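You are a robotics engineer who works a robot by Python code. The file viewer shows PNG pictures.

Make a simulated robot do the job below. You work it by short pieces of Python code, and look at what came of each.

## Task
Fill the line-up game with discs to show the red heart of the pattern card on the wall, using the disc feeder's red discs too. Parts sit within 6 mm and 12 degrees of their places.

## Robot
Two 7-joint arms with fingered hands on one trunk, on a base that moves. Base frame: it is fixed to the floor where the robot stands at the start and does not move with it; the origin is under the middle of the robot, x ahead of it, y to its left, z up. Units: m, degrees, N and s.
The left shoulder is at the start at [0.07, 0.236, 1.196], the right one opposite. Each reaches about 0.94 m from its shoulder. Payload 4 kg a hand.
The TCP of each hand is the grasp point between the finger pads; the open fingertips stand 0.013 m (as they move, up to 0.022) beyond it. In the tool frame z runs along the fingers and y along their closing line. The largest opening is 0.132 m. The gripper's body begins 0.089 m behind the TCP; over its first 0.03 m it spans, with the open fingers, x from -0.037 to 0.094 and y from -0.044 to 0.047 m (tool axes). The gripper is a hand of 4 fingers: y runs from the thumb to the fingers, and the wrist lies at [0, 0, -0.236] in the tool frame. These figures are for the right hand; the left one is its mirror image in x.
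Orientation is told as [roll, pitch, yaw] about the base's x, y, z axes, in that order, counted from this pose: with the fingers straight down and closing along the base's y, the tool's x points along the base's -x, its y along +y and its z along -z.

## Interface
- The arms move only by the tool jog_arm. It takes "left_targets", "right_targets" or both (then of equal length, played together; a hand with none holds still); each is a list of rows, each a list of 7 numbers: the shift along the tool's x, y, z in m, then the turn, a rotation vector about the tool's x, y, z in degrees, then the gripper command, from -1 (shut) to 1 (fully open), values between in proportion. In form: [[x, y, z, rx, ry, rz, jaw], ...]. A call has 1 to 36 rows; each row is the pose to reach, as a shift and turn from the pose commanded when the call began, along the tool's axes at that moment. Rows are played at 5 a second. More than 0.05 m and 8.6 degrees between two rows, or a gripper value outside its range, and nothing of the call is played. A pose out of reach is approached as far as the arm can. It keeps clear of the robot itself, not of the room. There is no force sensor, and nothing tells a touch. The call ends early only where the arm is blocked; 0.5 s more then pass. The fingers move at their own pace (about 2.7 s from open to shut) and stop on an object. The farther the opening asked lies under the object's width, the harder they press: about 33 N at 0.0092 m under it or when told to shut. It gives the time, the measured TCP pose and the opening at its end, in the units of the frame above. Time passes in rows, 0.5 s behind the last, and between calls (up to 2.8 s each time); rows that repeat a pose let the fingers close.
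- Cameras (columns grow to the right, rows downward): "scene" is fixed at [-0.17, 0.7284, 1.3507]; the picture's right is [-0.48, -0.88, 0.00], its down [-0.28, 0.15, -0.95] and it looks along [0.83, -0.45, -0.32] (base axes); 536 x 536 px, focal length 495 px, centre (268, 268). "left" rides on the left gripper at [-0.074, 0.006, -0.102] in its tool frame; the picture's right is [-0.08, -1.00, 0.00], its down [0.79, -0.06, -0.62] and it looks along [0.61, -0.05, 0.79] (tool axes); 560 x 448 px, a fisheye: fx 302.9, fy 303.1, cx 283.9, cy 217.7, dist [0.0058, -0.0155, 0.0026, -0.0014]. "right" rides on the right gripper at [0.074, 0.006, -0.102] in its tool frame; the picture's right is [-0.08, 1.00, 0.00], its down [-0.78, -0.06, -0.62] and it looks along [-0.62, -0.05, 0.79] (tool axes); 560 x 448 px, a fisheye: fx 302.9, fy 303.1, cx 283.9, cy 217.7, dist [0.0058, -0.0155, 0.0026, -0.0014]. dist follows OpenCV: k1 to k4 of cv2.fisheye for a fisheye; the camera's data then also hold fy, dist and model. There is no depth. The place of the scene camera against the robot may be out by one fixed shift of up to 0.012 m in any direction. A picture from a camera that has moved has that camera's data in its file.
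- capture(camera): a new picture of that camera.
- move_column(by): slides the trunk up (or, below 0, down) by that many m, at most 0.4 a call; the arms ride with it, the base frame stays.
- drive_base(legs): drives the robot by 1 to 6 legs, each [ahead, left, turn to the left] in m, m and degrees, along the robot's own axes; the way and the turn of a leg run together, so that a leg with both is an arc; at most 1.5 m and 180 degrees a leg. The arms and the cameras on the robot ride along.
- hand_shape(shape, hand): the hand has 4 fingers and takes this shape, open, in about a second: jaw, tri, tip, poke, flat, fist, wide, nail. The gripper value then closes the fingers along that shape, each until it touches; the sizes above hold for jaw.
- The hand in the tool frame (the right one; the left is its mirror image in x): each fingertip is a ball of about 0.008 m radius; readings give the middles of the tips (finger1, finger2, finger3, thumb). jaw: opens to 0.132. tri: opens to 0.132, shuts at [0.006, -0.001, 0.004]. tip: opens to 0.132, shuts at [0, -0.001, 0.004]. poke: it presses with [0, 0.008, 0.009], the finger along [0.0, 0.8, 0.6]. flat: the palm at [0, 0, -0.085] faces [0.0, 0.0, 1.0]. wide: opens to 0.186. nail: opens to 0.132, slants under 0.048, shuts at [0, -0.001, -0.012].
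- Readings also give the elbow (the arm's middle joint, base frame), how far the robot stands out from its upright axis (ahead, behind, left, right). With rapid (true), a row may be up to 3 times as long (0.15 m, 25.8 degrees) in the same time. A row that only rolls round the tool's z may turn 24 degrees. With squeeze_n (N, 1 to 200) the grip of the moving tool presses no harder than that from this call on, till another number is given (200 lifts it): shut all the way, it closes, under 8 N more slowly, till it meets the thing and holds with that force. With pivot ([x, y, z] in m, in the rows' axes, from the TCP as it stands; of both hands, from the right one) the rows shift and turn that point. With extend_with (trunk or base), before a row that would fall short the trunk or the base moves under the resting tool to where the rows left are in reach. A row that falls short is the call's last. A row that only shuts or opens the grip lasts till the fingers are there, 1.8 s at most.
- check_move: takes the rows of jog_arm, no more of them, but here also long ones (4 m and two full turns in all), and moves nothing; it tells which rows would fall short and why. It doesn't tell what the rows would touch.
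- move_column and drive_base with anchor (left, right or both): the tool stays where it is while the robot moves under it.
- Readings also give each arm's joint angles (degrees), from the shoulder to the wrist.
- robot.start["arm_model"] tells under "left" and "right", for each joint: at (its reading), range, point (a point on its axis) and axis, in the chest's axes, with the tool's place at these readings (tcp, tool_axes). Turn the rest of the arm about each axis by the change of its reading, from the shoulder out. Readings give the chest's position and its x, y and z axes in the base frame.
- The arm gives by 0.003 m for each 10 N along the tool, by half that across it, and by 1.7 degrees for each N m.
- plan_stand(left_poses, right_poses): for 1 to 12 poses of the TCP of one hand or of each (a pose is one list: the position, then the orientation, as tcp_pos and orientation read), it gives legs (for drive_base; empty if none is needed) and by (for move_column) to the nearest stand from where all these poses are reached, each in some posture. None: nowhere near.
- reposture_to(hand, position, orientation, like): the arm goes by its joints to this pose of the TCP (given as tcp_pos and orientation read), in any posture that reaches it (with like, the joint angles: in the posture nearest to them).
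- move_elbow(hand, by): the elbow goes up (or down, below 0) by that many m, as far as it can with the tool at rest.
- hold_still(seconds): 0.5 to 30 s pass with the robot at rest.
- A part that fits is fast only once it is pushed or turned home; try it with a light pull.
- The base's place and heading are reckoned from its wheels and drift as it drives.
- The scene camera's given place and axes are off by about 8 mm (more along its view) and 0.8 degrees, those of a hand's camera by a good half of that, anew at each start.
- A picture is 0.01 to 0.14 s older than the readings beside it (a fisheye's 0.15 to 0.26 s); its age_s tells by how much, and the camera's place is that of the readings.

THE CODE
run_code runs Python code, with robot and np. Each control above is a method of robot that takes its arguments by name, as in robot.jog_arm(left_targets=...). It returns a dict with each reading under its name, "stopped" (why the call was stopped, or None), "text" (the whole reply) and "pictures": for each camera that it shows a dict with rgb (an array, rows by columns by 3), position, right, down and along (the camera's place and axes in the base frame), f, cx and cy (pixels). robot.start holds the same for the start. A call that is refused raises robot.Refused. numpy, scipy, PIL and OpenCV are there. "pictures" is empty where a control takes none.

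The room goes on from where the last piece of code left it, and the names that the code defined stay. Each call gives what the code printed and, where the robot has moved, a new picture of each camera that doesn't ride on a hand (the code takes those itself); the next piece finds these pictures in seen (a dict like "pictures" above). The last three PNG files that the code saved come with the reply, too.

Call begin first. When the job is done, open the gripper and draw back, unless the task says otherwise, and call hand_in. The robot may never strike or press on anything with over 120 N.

Request:
begin()

```text
The code runs in /workdir/runs/start0.
time_s: 0.0
left_tcp_pos: [0.4286, 0.36, 1.0375]
left_orientation: [-0.1, 0.0, 0.0]
left_width: 0.1314
left_shape: jaw
left_fingertips: [[-0.0229, 0.0746, 0.0052], [0.0002, 0.0737, 0.0044], [0.0226, 0.0738, 0.005], [0.0003, -0.0762, 0.0042]]
left_joint angles: [-13.3, 137.8, 14.5, 122.3, -57.7, 35.2, -125.0]
left_elbow: [0.1597, 0.4617, 1.4443]
right_tcp_pos: [0.5502, -0.1022, 1.0507]
right_orientation: [-0.1, 0.1, 0.1]
right_width: 0.1319
right_shape: jaw
right_fingertips: [[0.0231, 0.0736, 0.0045], [-0.0004, 0.074, 0.0042], [-0.0228, 0.0741, 0.0058], [-0.0004, -0.075, 0.0038]]
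right_joint angles: [122.6, 19.9, -108.7, 89.7, -83.7, 30.3, 66.5]
right_elbow: [0.3573, -0.3276, 1.3651]
trunk travel left (down, up): [-0.675, 0.265]
robot x, y, heading: [0.0, 0.0021, 0.1]
stands out: [0.602, 0.288, 0.547, 0.4]
chest position: [0.0045, 0.0019, 1.1957]
chest axes: [[1.0, 0.0, -0.0033], [0.0, 1.0, -0.0009], [0.0033, 0.0009, 1.0]]
at 0 s; pictures: scene
```

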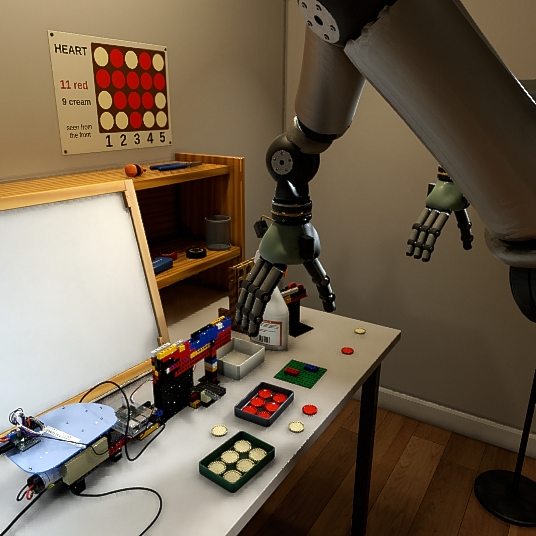

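```python
from PIL import Image
import cv2, json
print(robot.start.keys())
print(robot.start['arm_model'])
def save(rgb,name,scale=1,crop=None):
    im=Image.fromarray(np.asarray(rgb).astype(np.uint8))
    if crop: im=im.crop(crop)
    if scale!=1: im=im.resize((int(im.width*scale),int(im.height*scale)),Image.LANCZOS)
    im.save(name)
s=robot.start['pictures']['scene']
print({k:v for k,v in s.items() if k!='rgb'})
save(s['rgb'],'s.png',2.5)
for c in ['left','right']:
    r=robot.capture(camera=c)
    p=r['pictures'][c]
    print({k:v for k,v in p.items() if k!='rgb'})
    save(p['rgb'],c+'.png',2)
print(r['text'])
```

```text
dict_keys(['stopped', 'text', 'time_s', 'left_tcp_pos', 'left_orientation', 'left_width', 'left_shape', 'left_fingertips', 'left_joint angles', 'left_elbow', 'right_tcp_pos', 'right_orientation', 'right_width', 'right_shape', 'right_fingertips', 'right_joint angles', 'right_elbow', 'trunk travel left (down, up)', 'robot x, y, heading', 'stands out', 'chest position', 'chest axes', 'pictures', 'arm_model'])
{'left': {'at': [-13.35, 137.84, 14.53, 122.26, -57.66, 35.21, -124.97], 'range': [[-66.0, 170.0], [-23.0, 147.0], [-147.0, 147.0], [2.0, 144.0], [-84.0, 84.0], [-115.0, 115.0], [-172.0, 172.0]], 'point': [[0.0661, 0.1611, 0.0006], [0.0661, 0.2344, 0.0007], [0.0837, 0.3043, 0.076], [0.1555, 0.4615, 0.2499], [0.3836, 0.3318, 0.1466], [0.421, 0.3578, 0.0827], [0.4213, 0.3579, 0.0277]], 'axis': [[0.0, -1.0, -0.0009], [0.9737, 0.0002, -0.2277], [-0.1688, -0.6705, -0.7224], [0.0963, 0.7182, -0.6891], [-0.6664, -0.4678, -0.5806], [-0.5731, 0.8195, -0.0024], [-0.0055, -0.0009, 1.0]], 'slides': [False, False, False, False, False, False, False], 'tcp': [0.4223, 0.358, -0.1536], 'tool_axes': [[-1.0, 0.0, -0.0055], [0.0, 1.0, 0.0009], [0.0055, 0.0009, -1.0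]]}, 'right': {'at': [122.57, 19.87, -108.7, 89.71, -83.7, 30.32, 66.49], 'range': [[-66.0, 170.0], [-23.0, 147.0], [-147.0, 147.0], [2.0, 144.0], [-84.0, 84.0], [-115.0, 115.0], [-172.0, 172.0]], 'point': [[0.0661, -0.1634, 0.0003], [0.0661, -0.2366, 0.0003], [0.1485, -0.2721, 0.0533], [0.3548, -0.3269, 0.1739], [0.5051, -0.0886, 0.1641], [0.5418, -0.1044, 0.0966], [0.5421, -0.1043, 0.0416]], 'axis': [[0.0, -1.0, -0.0009], [0.541, 0.0008, -0.841], [0.791, -0.3403, 0.5085], [-0.4209, 0.3007, 0.8558], [0.7887, -0.3449, 0.509], [0.3993, 0.9168, 0.0026], [0.0055, 0.0004, -1.0]], 'slides': [False, False, False, False, False, False, False], 'tcp': [0.5431, -0.1043, -0.1398], 'tool_axes': [[-1.0, 0.0005, -0.0055], [0.0005, 1.0, 0.0004], [0.0055, 0.0004, -1.0]]}}
{'position': array([-0.17  ,  0.7284,  1.3507]), 'right': array([-0.4802, -0.8772,  0.    ]), 'down': array([-0.2827,  0.1548, -0.9466]), 'along': array([ 0.8303, -0.4546, -0.3223]), 'f': 494.9, 'cx': 268.0, 'cy': 268.0, 'age_s': 0.048}
{'position': array([0.5043, 0.3649, 1.1401]), 'right': array([ 0.0776, -0.997 , -0.    ]), 'down': array([-0.7833, -0.061 ,  0.6185]), 'along': array([-0.6167, -0.048 , -0.7858]), 'f': 302.9, 'cx': 283.9, 'cy': 217.7, 'fy': 303.1, 'dist': array([ 0.0058, -0.0155,  0.0026, -0.0014]), 'model': 'fisheye', 'age_s': 0.233}
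{'position': array([ 0.4768, -0.0959,  1.1548]), 'right': array([ 0.0779,  0.997 , -0.0012]), 'down': array([ 0.7851, -0.0606,  0.6163]), 'along': array([ 0.6144, -0.049 , -0.7875]), 'f': 302.9, 'cx': 283.9, 'cy': 217.7, 'fy': 303.1, 'dist': array([ 0.0058, -0.0155,  0.0026, -0.0014]), 'model': 'fisheye', 'age_s': 0.236}
taken
at 0 s; pictures: s.png, left.png, right.png
```

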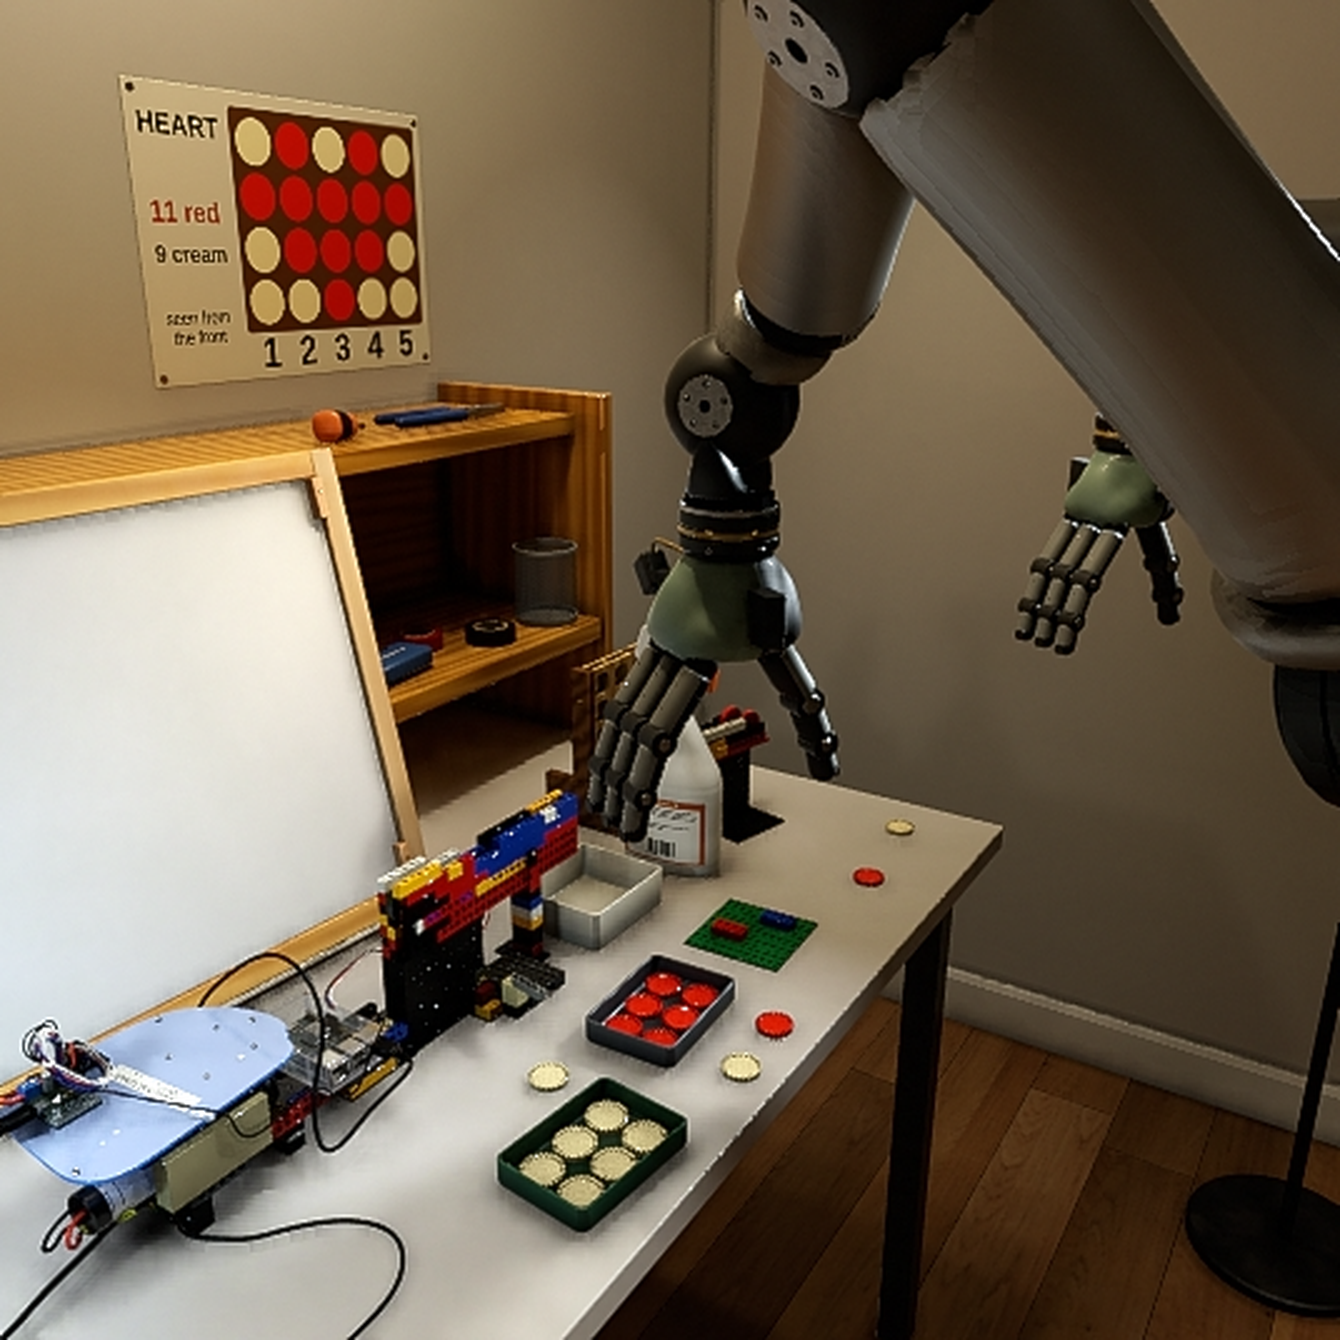

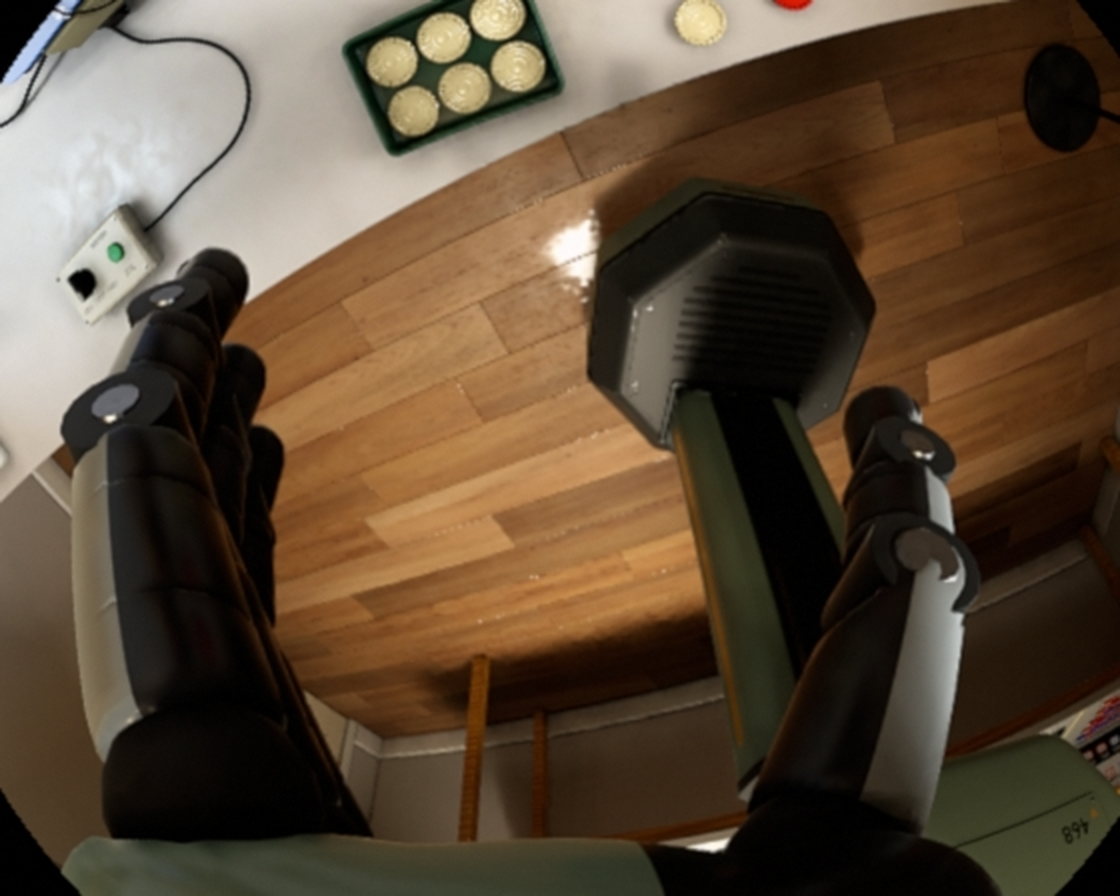

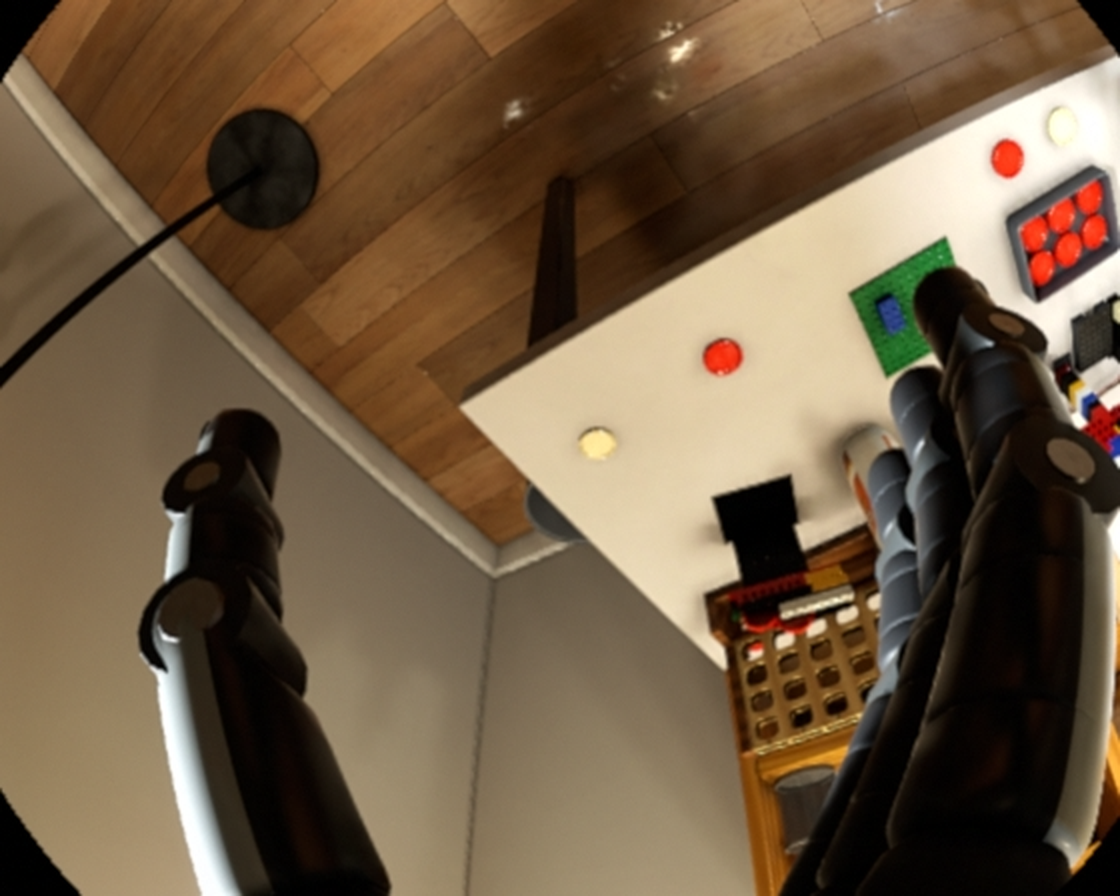

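```python
from scipy.spatial.transform import Rotation as Rot, Slerp
import time
np.set_printoptions(precision=4,suppress=True)
R0=np.diag([-1.,1,-1])
def rpy2R(o): return Rot.from_euler('xyz',o,degrees=True).as_matrix()@R0
def R2rpy(R): return Rot.from_matrix(R@R0.T).as_euler('xyz',degrees=True)
ST=dict(robot.start)
def upd(r):
    for k,v in r.items():
        if k not in('pictures',): ST[k]=v
    return r
def pose(h): return np.array(ST[h+'_tcp_pos'],float), rpy2R(ST[h+'_orientation'])
def ray(c,u,v):
    if c.get('model')=='fisheye':
        x=(u-c['cx'])/c['f']; y=(v-c['cy'])/c['fy']
        td=np.hypot(x,y); k=c['dist']; t=td
        for _ in range(20):
            t=t-(t*(1+k[0]*t**2+k[1]*t**4+k[2]*t**6+k[3]*t**8)-td)/(1+3*k[0]*t**2+5*k[1]*t**4+7*k[2]*t**6+9*k[3]*t**8)
        s=np.sin(t)/max(td,1e-9)
        d=np.array([x*s,y*s,np.cos(t)])
    else:
        d=np.array([(u-c['cx'])/c['f'],(v-c['cy'])/c['f'],1.]); d/=np.linalg.norm(d)
    w=d[0]*np.array(c['right'])+d[1]*np.array(c['down'])+d[2]*np.array(c['along'])
    return np.array(c['position'],float),w/np.linalg.norm(w)
def proj(c,P):
    P=np.atleast_2d(P)-np.array(c['position'])
    x=P@np.array(c['right']);y=P@np.array(c['down']);z=P@np.array(c['along'])
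    if c.get('model')=='fisheye':
        r=np.hypot(x,y);t=np.arctan2(r,z);k=c['dist']
        td=t*(1+k[0]*t**2+k[1]*t**4+k[2]*t**6+k[3]*t**8)
        s=td/np.maximum(r,1e-12)
        o=np.stack([c['cx']+c['f']*x*s,c['cy']+c['fy']*y*s],1)
    else: o=np.stack([c['cx']+c['f']*x/z,c['cy']+c['f']*y/z],1)
    return o
def onz(c,u,v,z):
    o,d=ray(c,u,v); return o+d*(z-o[2])/d[2]
def tri(obs):
    A=np.zeros((3,3));b=np.zeros(3);rs=[]
    for c,u,v in obs:
        o,d=ray(c,u,v);M=np.eye(3)-np.outer(d,d);A+=M;b+=M@o;rs.append((o,M))
    P=np.linalg.solve(A,b)
    return P,[round(float(np.linalg.norm(M@(P-o))),4) for o,M in rs]
def cap(c):
    r=robot.capture(camera=c); return r['pictures'][c]
S0=robot.start['pictures']['scene'];L0=cap('left');Rr0=cap('right')
for n,a,b in [('cream far',(899,827),(598,443)),('red far',(868,876),(722,356)),('red near',(774,1023),(1007,158)),('cream near',(741,1066),(1062,124)),('corner',(1002,826),(461,405))]:
    print(n,tri([(S0,a[0]/2.5,a[1]/2.5),(Rr0,b[0]/2,b[1]/2)]))
print(tri([(S0,741/2.5,1066/2.5),(L0,700/2,21/2)]))
```

```text
cream far (array([ 0.8079, -0.097 ,  0.74  ]), [0.0025, 0.0025])
red far (array([0.7259, 0.0075, 0.7431]), [0.001, 0.001])
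red near (array([0.5474, 0.2383, 0.7511]), [0.0004, 0.0004])
cream near (array([0.5086, 0.2938, 0.7541]), [0.0008, 0.0008])
corner (array([ 0.7656, -0.2122,  0.7312]), [0.0013, 0.0013])
(array([0.5216, 0.2855, 0.7434]), [0.0006, 0.0006])
at 0 s; pictures: none, as the robot has not moved
```

```python
JAW={'left':1.0,'right':1.0}
def rows_for(h,way,step=0.04,astep=7.5,start=None):
    # way: list of (pos,R,jaw) or (pos,R,jaw,step)
    p0,Q0=start if start is not None else pose(h)
    rows=[];p,Q,j=p0,Q0,JAW[h]
    for w in way:
        p1=np.array(w[0],float) if w[0] is not None else p
        Q1=w[1] if w[1] is not None else Q
        j1=w[2] if len(w)>2 and w[2] is not None else j
        st=w[3] if len(w)>3 else step
        rv=Rot.from_matrix(Q.T@Q1).as_rotvec()
        n=max(1,int(np.ceil(max(np.linalg.norm(p1-p)/st,np.degrees(np.linalg.norm(rv))/astep)-1e-6)))
        for i in range(1,n+1):
            t=i/n;pp=p+(p1-p)*t;QQ=Q@Rot.from_rotvec(rv*t).as_matrix()
            rows.append((pp,QQ,j1))
        p,Q,j=p1,Q1,j1
    return rows
def rel(rows,p0,Q0):
    return [[*map(float,Q0.T@(pp-p0)),*map(float,np.degrees(Rot.from_matrix(Q0.T@QQ).as_rotvec())),float(j)] for pp,QQ,j in rows]
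def go(h,way,step=0.04,astep=7.5,verbose=True,**kw):
    rows=rows_for(h,way,step,astep)
    p0,Q0=pose(h)
    while rows:
        ch=rows[:36];rows=rows[36:]
        r=upd(robot.jog_arm(**{h+'_targets':rel(ch,p0,Q0)},**kw))
        JAW[h]=ch[-1][2]
        p0,Q0=ch[-1][0],ch[-1][1]
        if r['stopped']:
            print('STOPPED',r['stopped']);break
    p,Q=pose(h)
    if verbose: print(h,'at',p,ST[h+'_orientation'],'err mm',np.round((p-p0)*1000,1),'deg',round(np.degrees(Rot.from_matrix(Q.T@Q0).magnitude()),1),'w',ST[h+'_width'],'t',ST['time_s'])
    return r
def chk(h,way,step=0.2,astep=30):
    rows=rows_for(h,way,step,astep);p0,Q0=pose(h)
    r=robot.check_move(**{h+'_targets':rel(rows,p0,Q0)})
    print(r['text']);return r
def show(c,name=None,scale=2,crop=None):
    p=cap(c);save(p['rgb'],(name or c)+'.png',scale,crop);return p
chk('left',[([0.42,0.42,1.15],rpy2R([0,-35,28]))])
chk('right',[([0.62,-0.05,1.1],rpy2R([0,0,28]))])
```

```text
every row is in reach
left fingertips at the last pose, as now bent (base frame): [[0.404, 0.494, 1.161], [0.387, 0.486, 1.148], [0.37, 0.477, 1.135], [0.457, 0.353, 1.148]]
every row is in reach
right fingertips at the last pose, as now bent (base frame): [[0.564, 0.003, 1.097], [0.584, 0.014, 1.097], [0.604, 0.025, 1.097], [0.654, -0.118, 1.098]]
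at 0 s; pictures: scene
```

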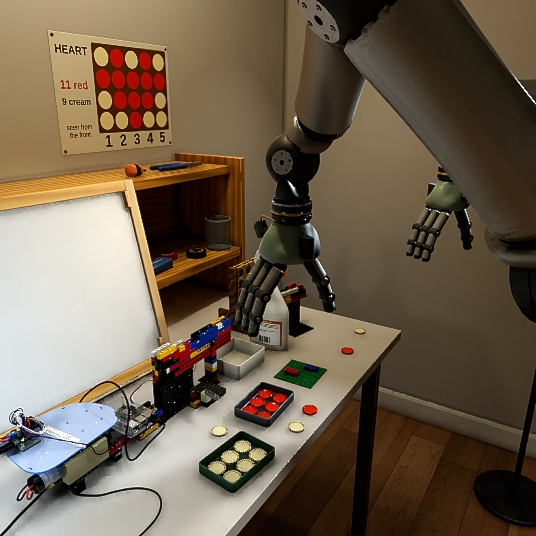

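```python
go('left',[([0.46,0.50,1.2],rpy2R([0,-55,28]))])
go('right',[([0.62,-0.05,1.1],rpy2R([0,0,28]))])
L1=show('left');R1=show('right');S1=show('scene',scale=2.5)
```

```text
left at [0.4599 0.499  1.2014] [0.0, -54.8, 28.1] err mm [-0.1 -1.   1.4] deg 0.2 w 0.1314 t 3.0
right at [ 0.6199 -0.0511  1.1036] [-0.1, -0.1, 28.0] err mm [-0.1 -1.1  3.6] deg 0.1 w 0.1319 t 5.0
at 5 s; pictures: scene, left.png, right.png, scene.png
```

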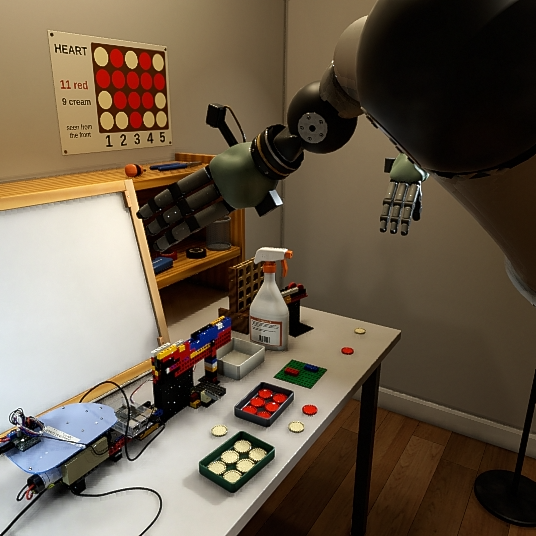

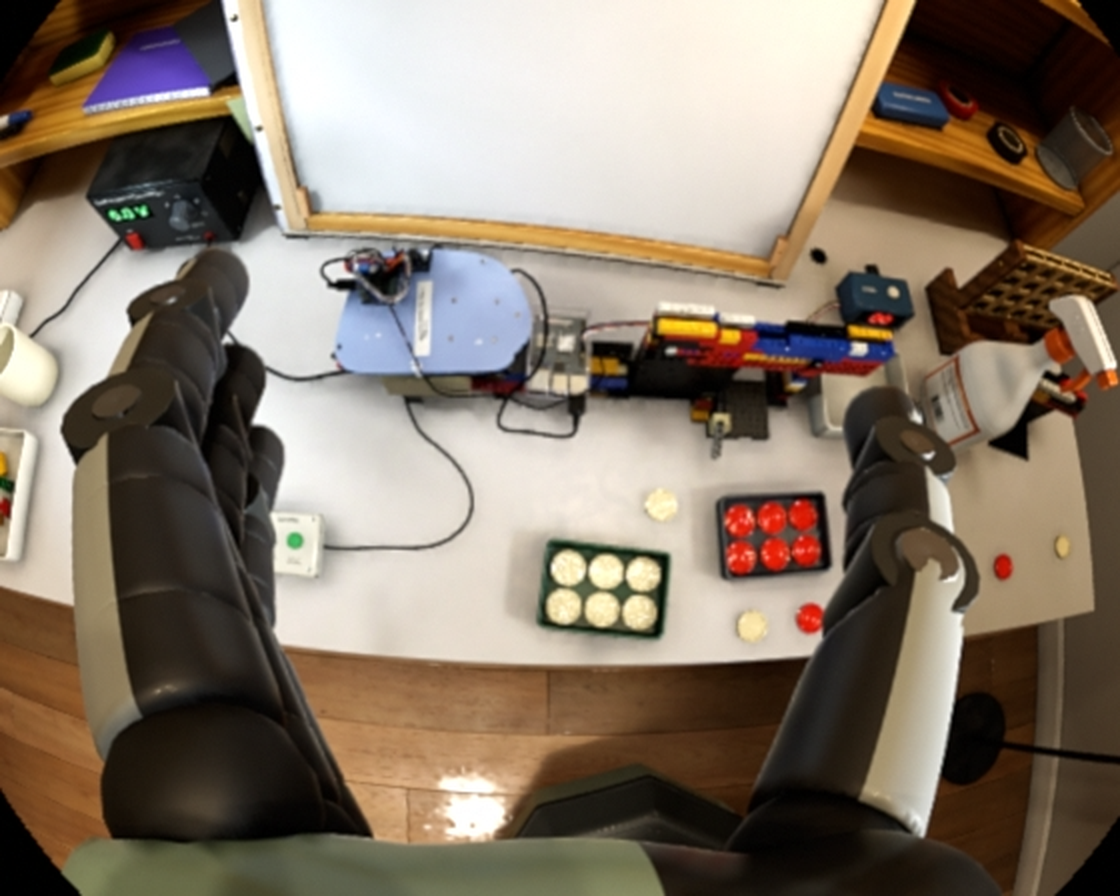

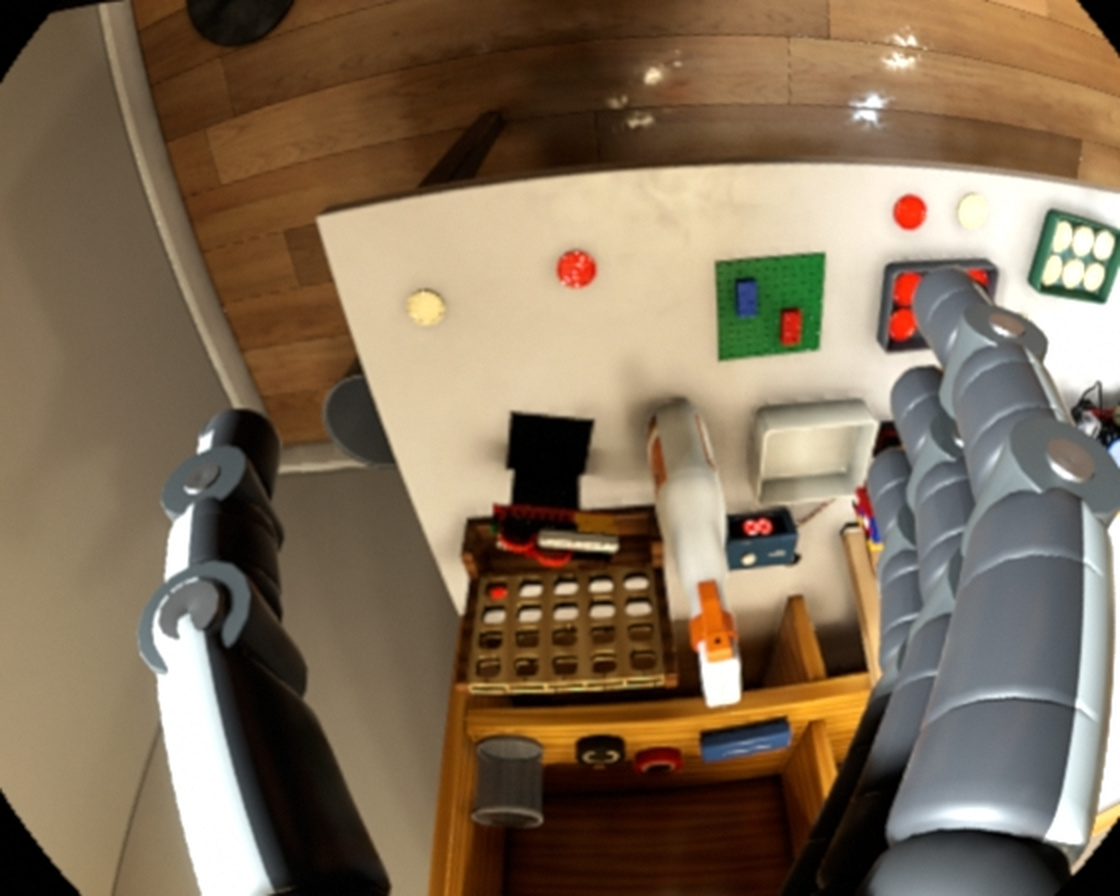

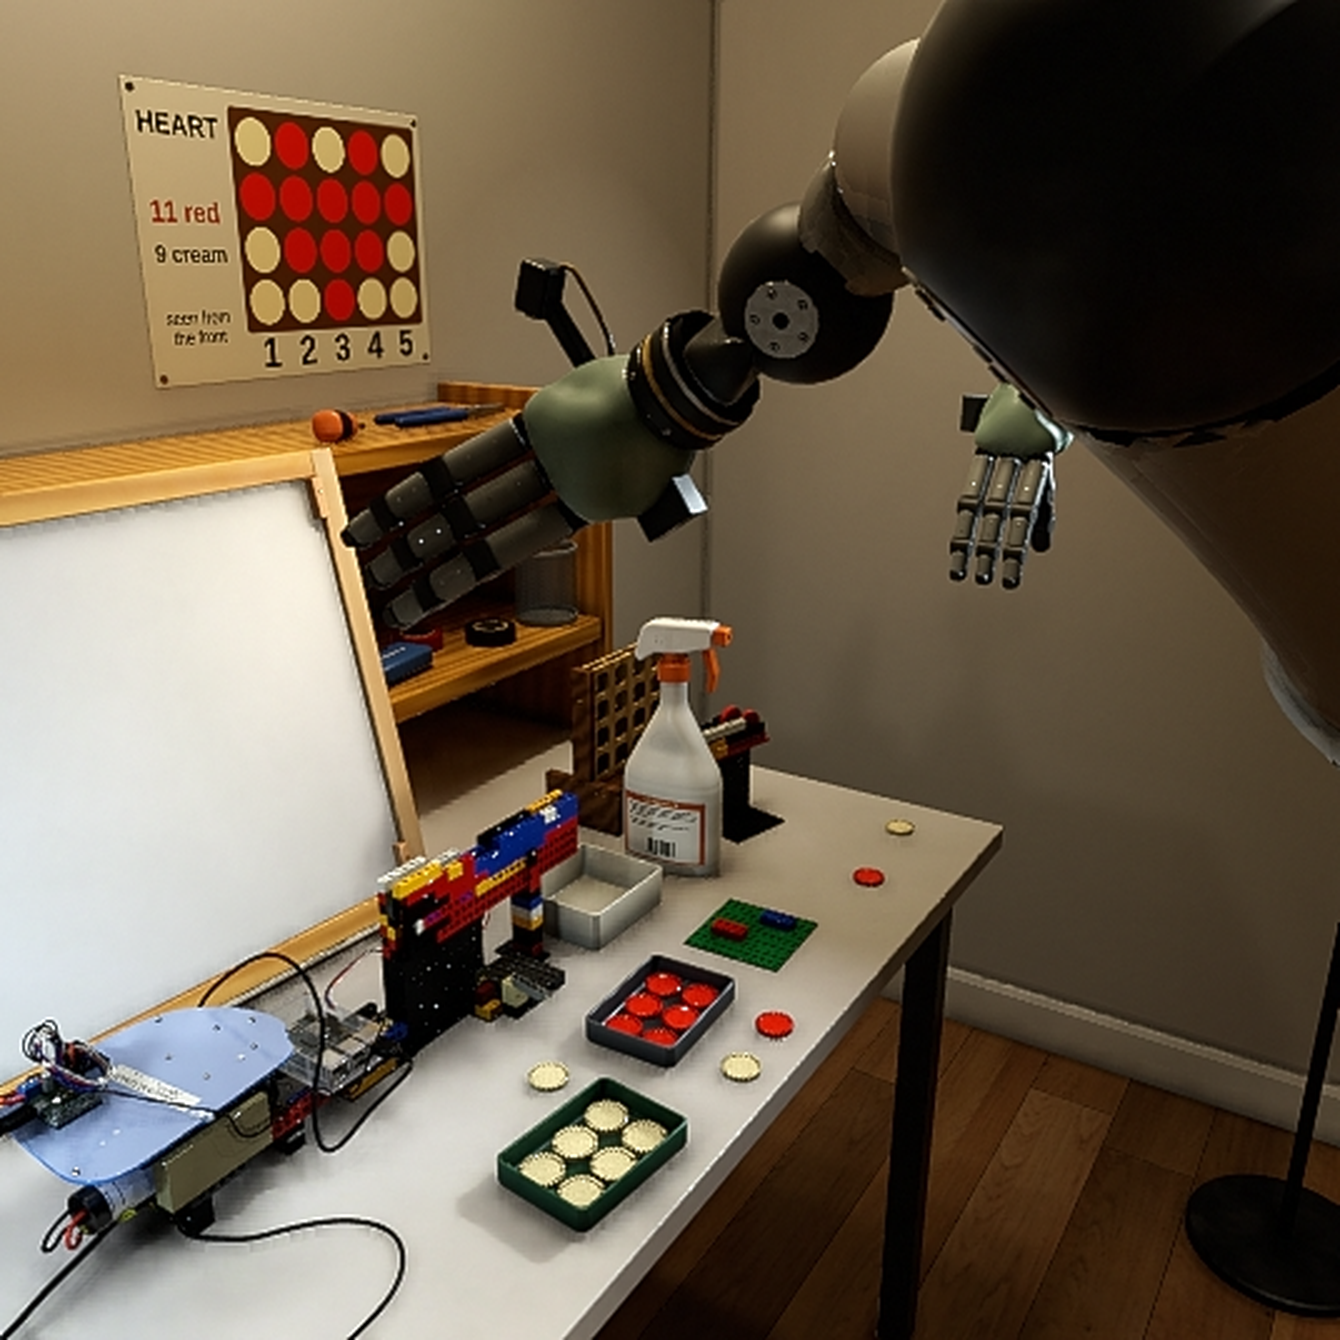

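```python
ZT=0.737
pts=[onz(R1,u/2,v/2,ZT) for u,v in [(319,217),(600,173),(800,165),(1000,175)]]+[onz(L1,u/2,v/2,ZT) for u,v in [(30,595),(300,648),(550,664),(1092,609)]]
pts=np.array(pts);print(pts)
for q in (pts[:4],pts[4:]):
    d=np.linalg.svd(q[:,:2]-q[:,:2].mean(0))[2][0];print(np.degrees(np.arctan2(d[1],d[0])))
print('box',tri([(L1,295/2,540/2),(L0,116/2,252/2)]))
print('bottle top',tri([(S1,690/2.5,622/2.5),(R1,718/2,670/2)]))
print('game top L',tri([(S1,577/2.5,670/2.5),(R1,672/2,682/2)]))
```

```text
[[ 0.7597 -0.2165  0.737 ]
 [ 0.6432 -0.0139  0.737 ]
 [ 0.5634  0.1264  0.737 ]
 [ 0.4599  0.3038  0.737 ]
 [ 0.0733  0.9968  0.737 ]
 [ 0.2669  0.6556  0.737 ]
 [ 0.3898  0.4428  0.737 ]
 [ 0.7574 -0.2001  0.737 ]]
119.92352274946352
-60.23456292009605
box (array([0.3588, 0.713 , 0.7577]), [0.0029, 0.0029])
bottle top (array([0.8382, 0.1542, 1.0056]), [0.0003, 0.0003])
game top L (array([0.9811, 0.2134, 0.926 ]), [0.0034, 0.0034])
at 5 s; pictures: none, as the robot has not moved
```

```python
TH=30.
RT=Rot.from_euler('z',TH,degrees=True).as_matrix()
def W(u,v,z): return RT@np.array([u,v,z],float)
def T(P): return np.asarray(P)@RT
def ori(r,p,y): return RT@rpy2R([r,p,y])
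go('left',[(W(0.62,0.45,1.0),ori(0,-45,0)),(W(0.655,0.45,0.86),ori(0,-45,0))])
L2=show('left',scale=2.5)
```

```text
left at [0.3452 0.7172 0.8634] [0.5, -45.2, 29.6] err mm [ 3.  -0.   3.4] deg 0.4 w 0.1315 t 8.0
at 8 s; pictures: scene, left.png
```

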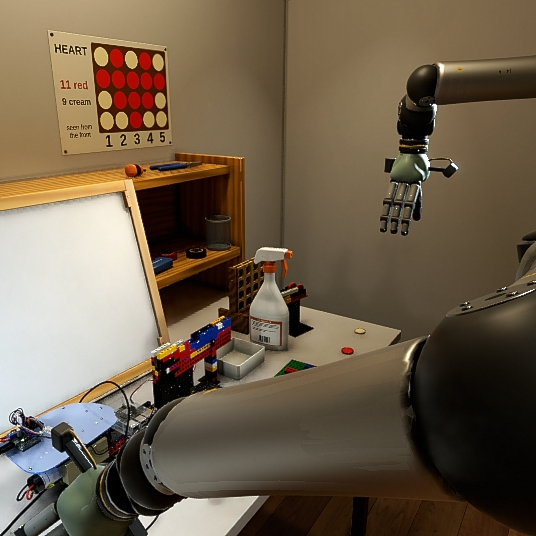

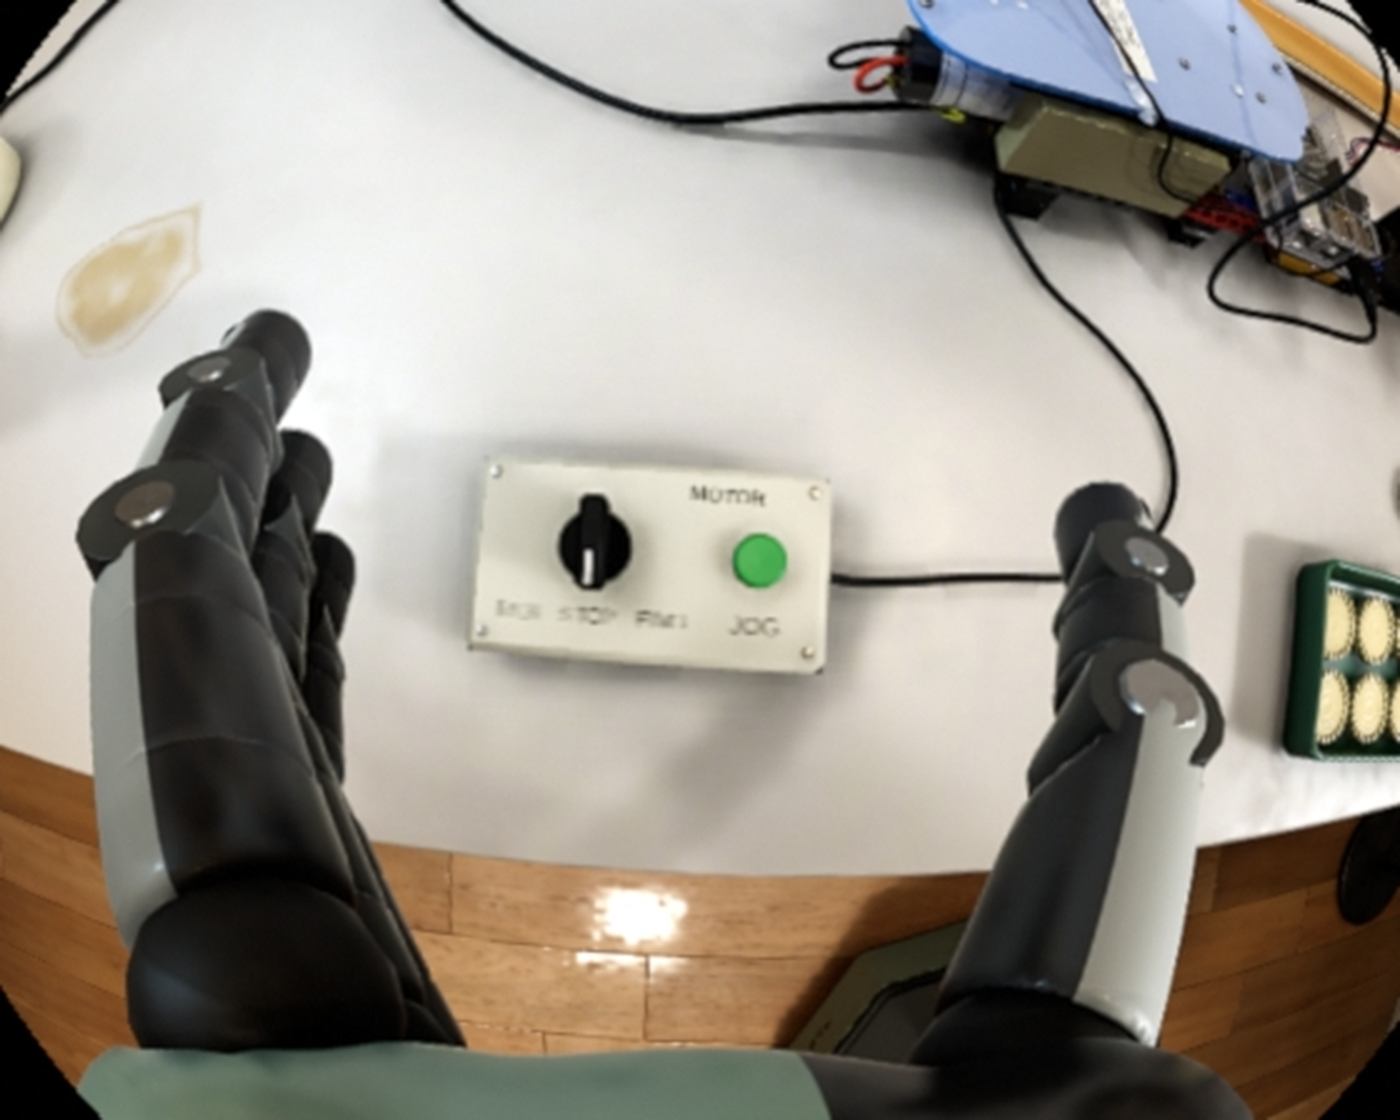

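```python
print('label',T(onz(L1,424/2,318/2,0.85)))
print('chute top', [T(tri([(L1,a/2,b/2),(S1,c/2.5,d/2.5)])[0]) for a,b,c,d in [(660,322,398,890),(893,345,578,797)]])
go('left',[(W(0.64,0.42,1.0),ori(0,-45,0)),(W(0.80,0.27,0.98),ori(0,-45,0))])
L3=show('left','a',scale=2.5)
go('left',[(W(0.80,0.27,1.03),ori(0,-45,0)),(W(0.80,0.0,1.03),ori(0,-45,0))])
L4=show('left','b',scale=2.5)
```

```text
label [0.8529 0.3081 0.85  ]
chute top [array([0.8335, 0.1078, 0.8881]), array([ 0.8376, -0.1297,  0.8705])]
left at [0.5601 0.6331 0.9794] [-0.1, -44.8, 29.8] err mm [ 2.3 -0.7 -0.6] deg 0.3 w 0.1315 t 11.1
left at [0.688  0.4027 1.0296] [-0.6, -45.1, 30.7] err mm [-4.8  2.7 -0.4] deg 0.5 w 0.1315 t 13.8
at 14 s; pictures: scene, a.png, b.png
```

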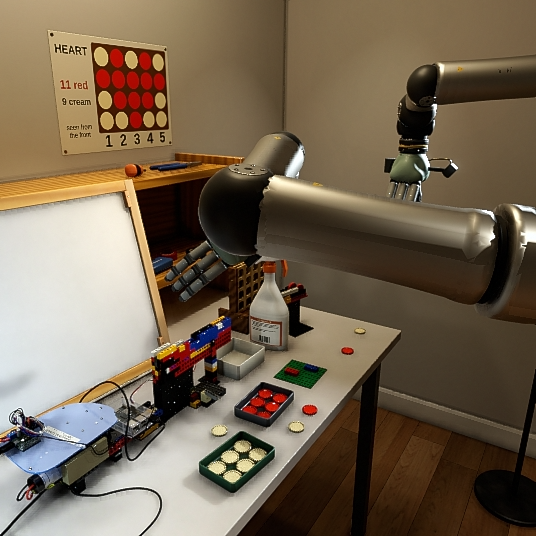

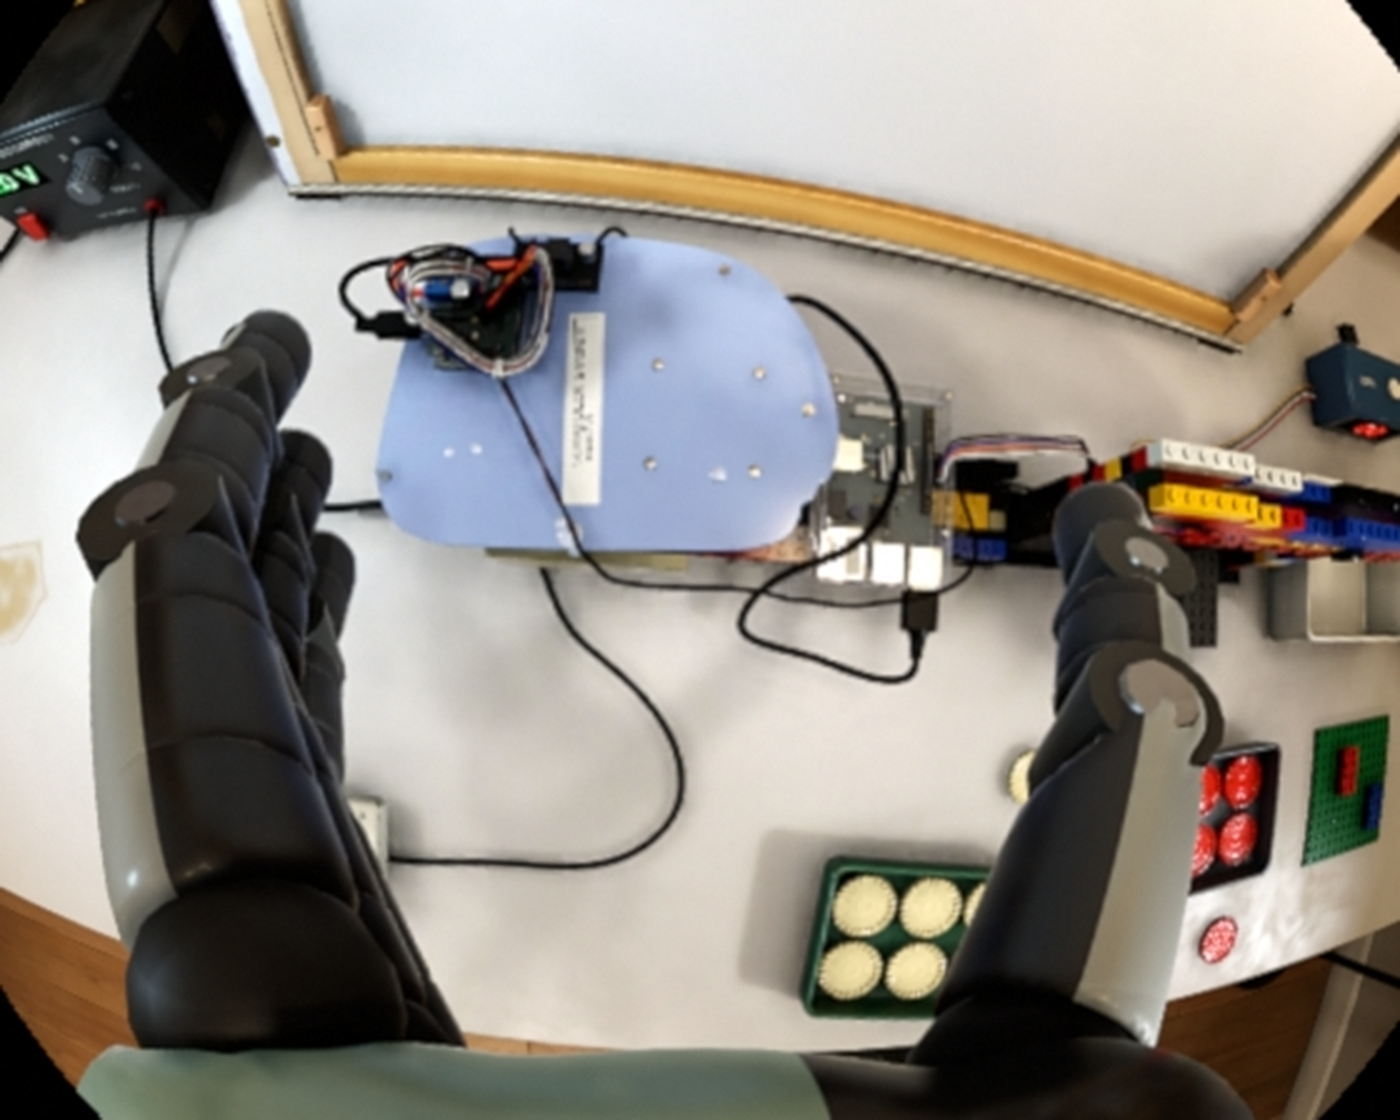

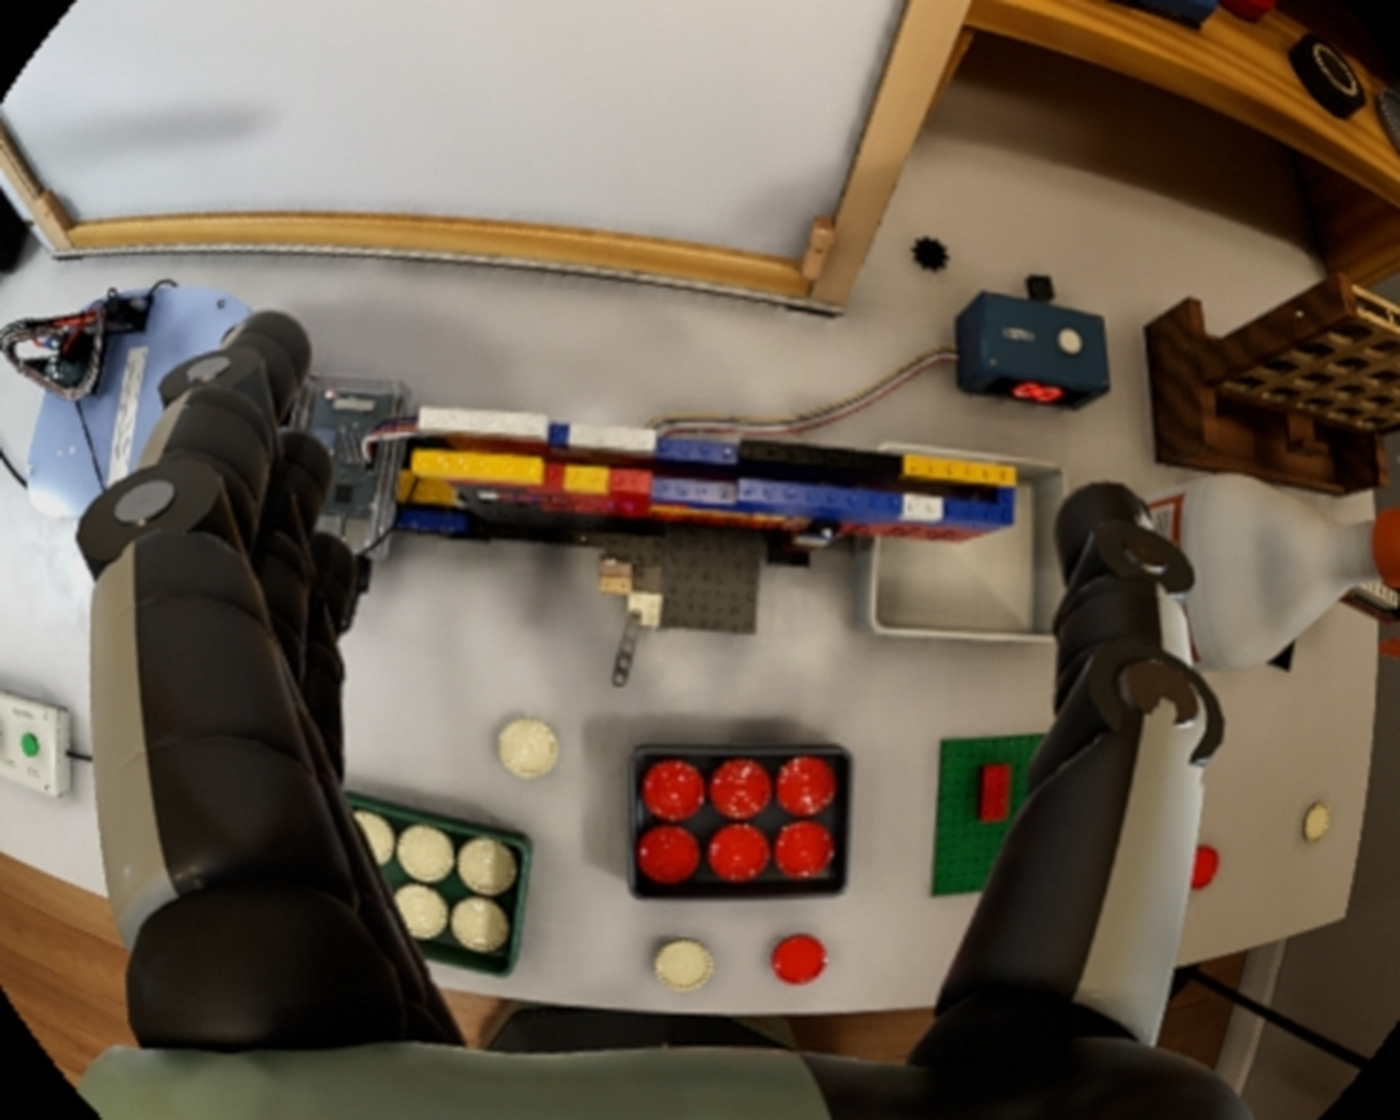

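```python
print(T(L4['position']))
go('left',[(W(0.865,0.02,0.99),ori(0,-30,0))])
L5=show('left','a',scale=2.5)
print(T(L5['position']))
go('left',[(W(0.75,0.1,1.1),ori(0,-30,0)),(W(0.55,0.25,1.1),ori(0,-30,0))])
print(T(pose('right')[0]))
go('right',[(W(0.66,-0.43,1.0),ori(0,0,0))])
R2=cap('right');save(R2['rgb'][::-1,::-1],'b.png',2.5)
```

```text
[0.7783 0.0107 1.1529]
left at [0.7399 0.4498 0.9912] [0.3, -30.2, 29.8] err mm [ 0.8 -0.   1.2] deg 0.3 w 0.1315 t 15.6
[0.8772 0.024  1.1158]
left at [0.503  0.4717 1.1011] [0.2, -29.8, 29.9] err mm [151.7 -19.8   1.1] deg 0.3 w 0.1315 t 17.7
[ 0.512  -0.3534  1.1026]
right at [ 0.6744 -0.0466  1.066 ] [-0.1, 0.0, 28.3] err mm [-112.2   -4.2   66. ] deg 1.7 w 0.1319 t 18.6
at 19 s; pictures: scene, a.png, b.png
```

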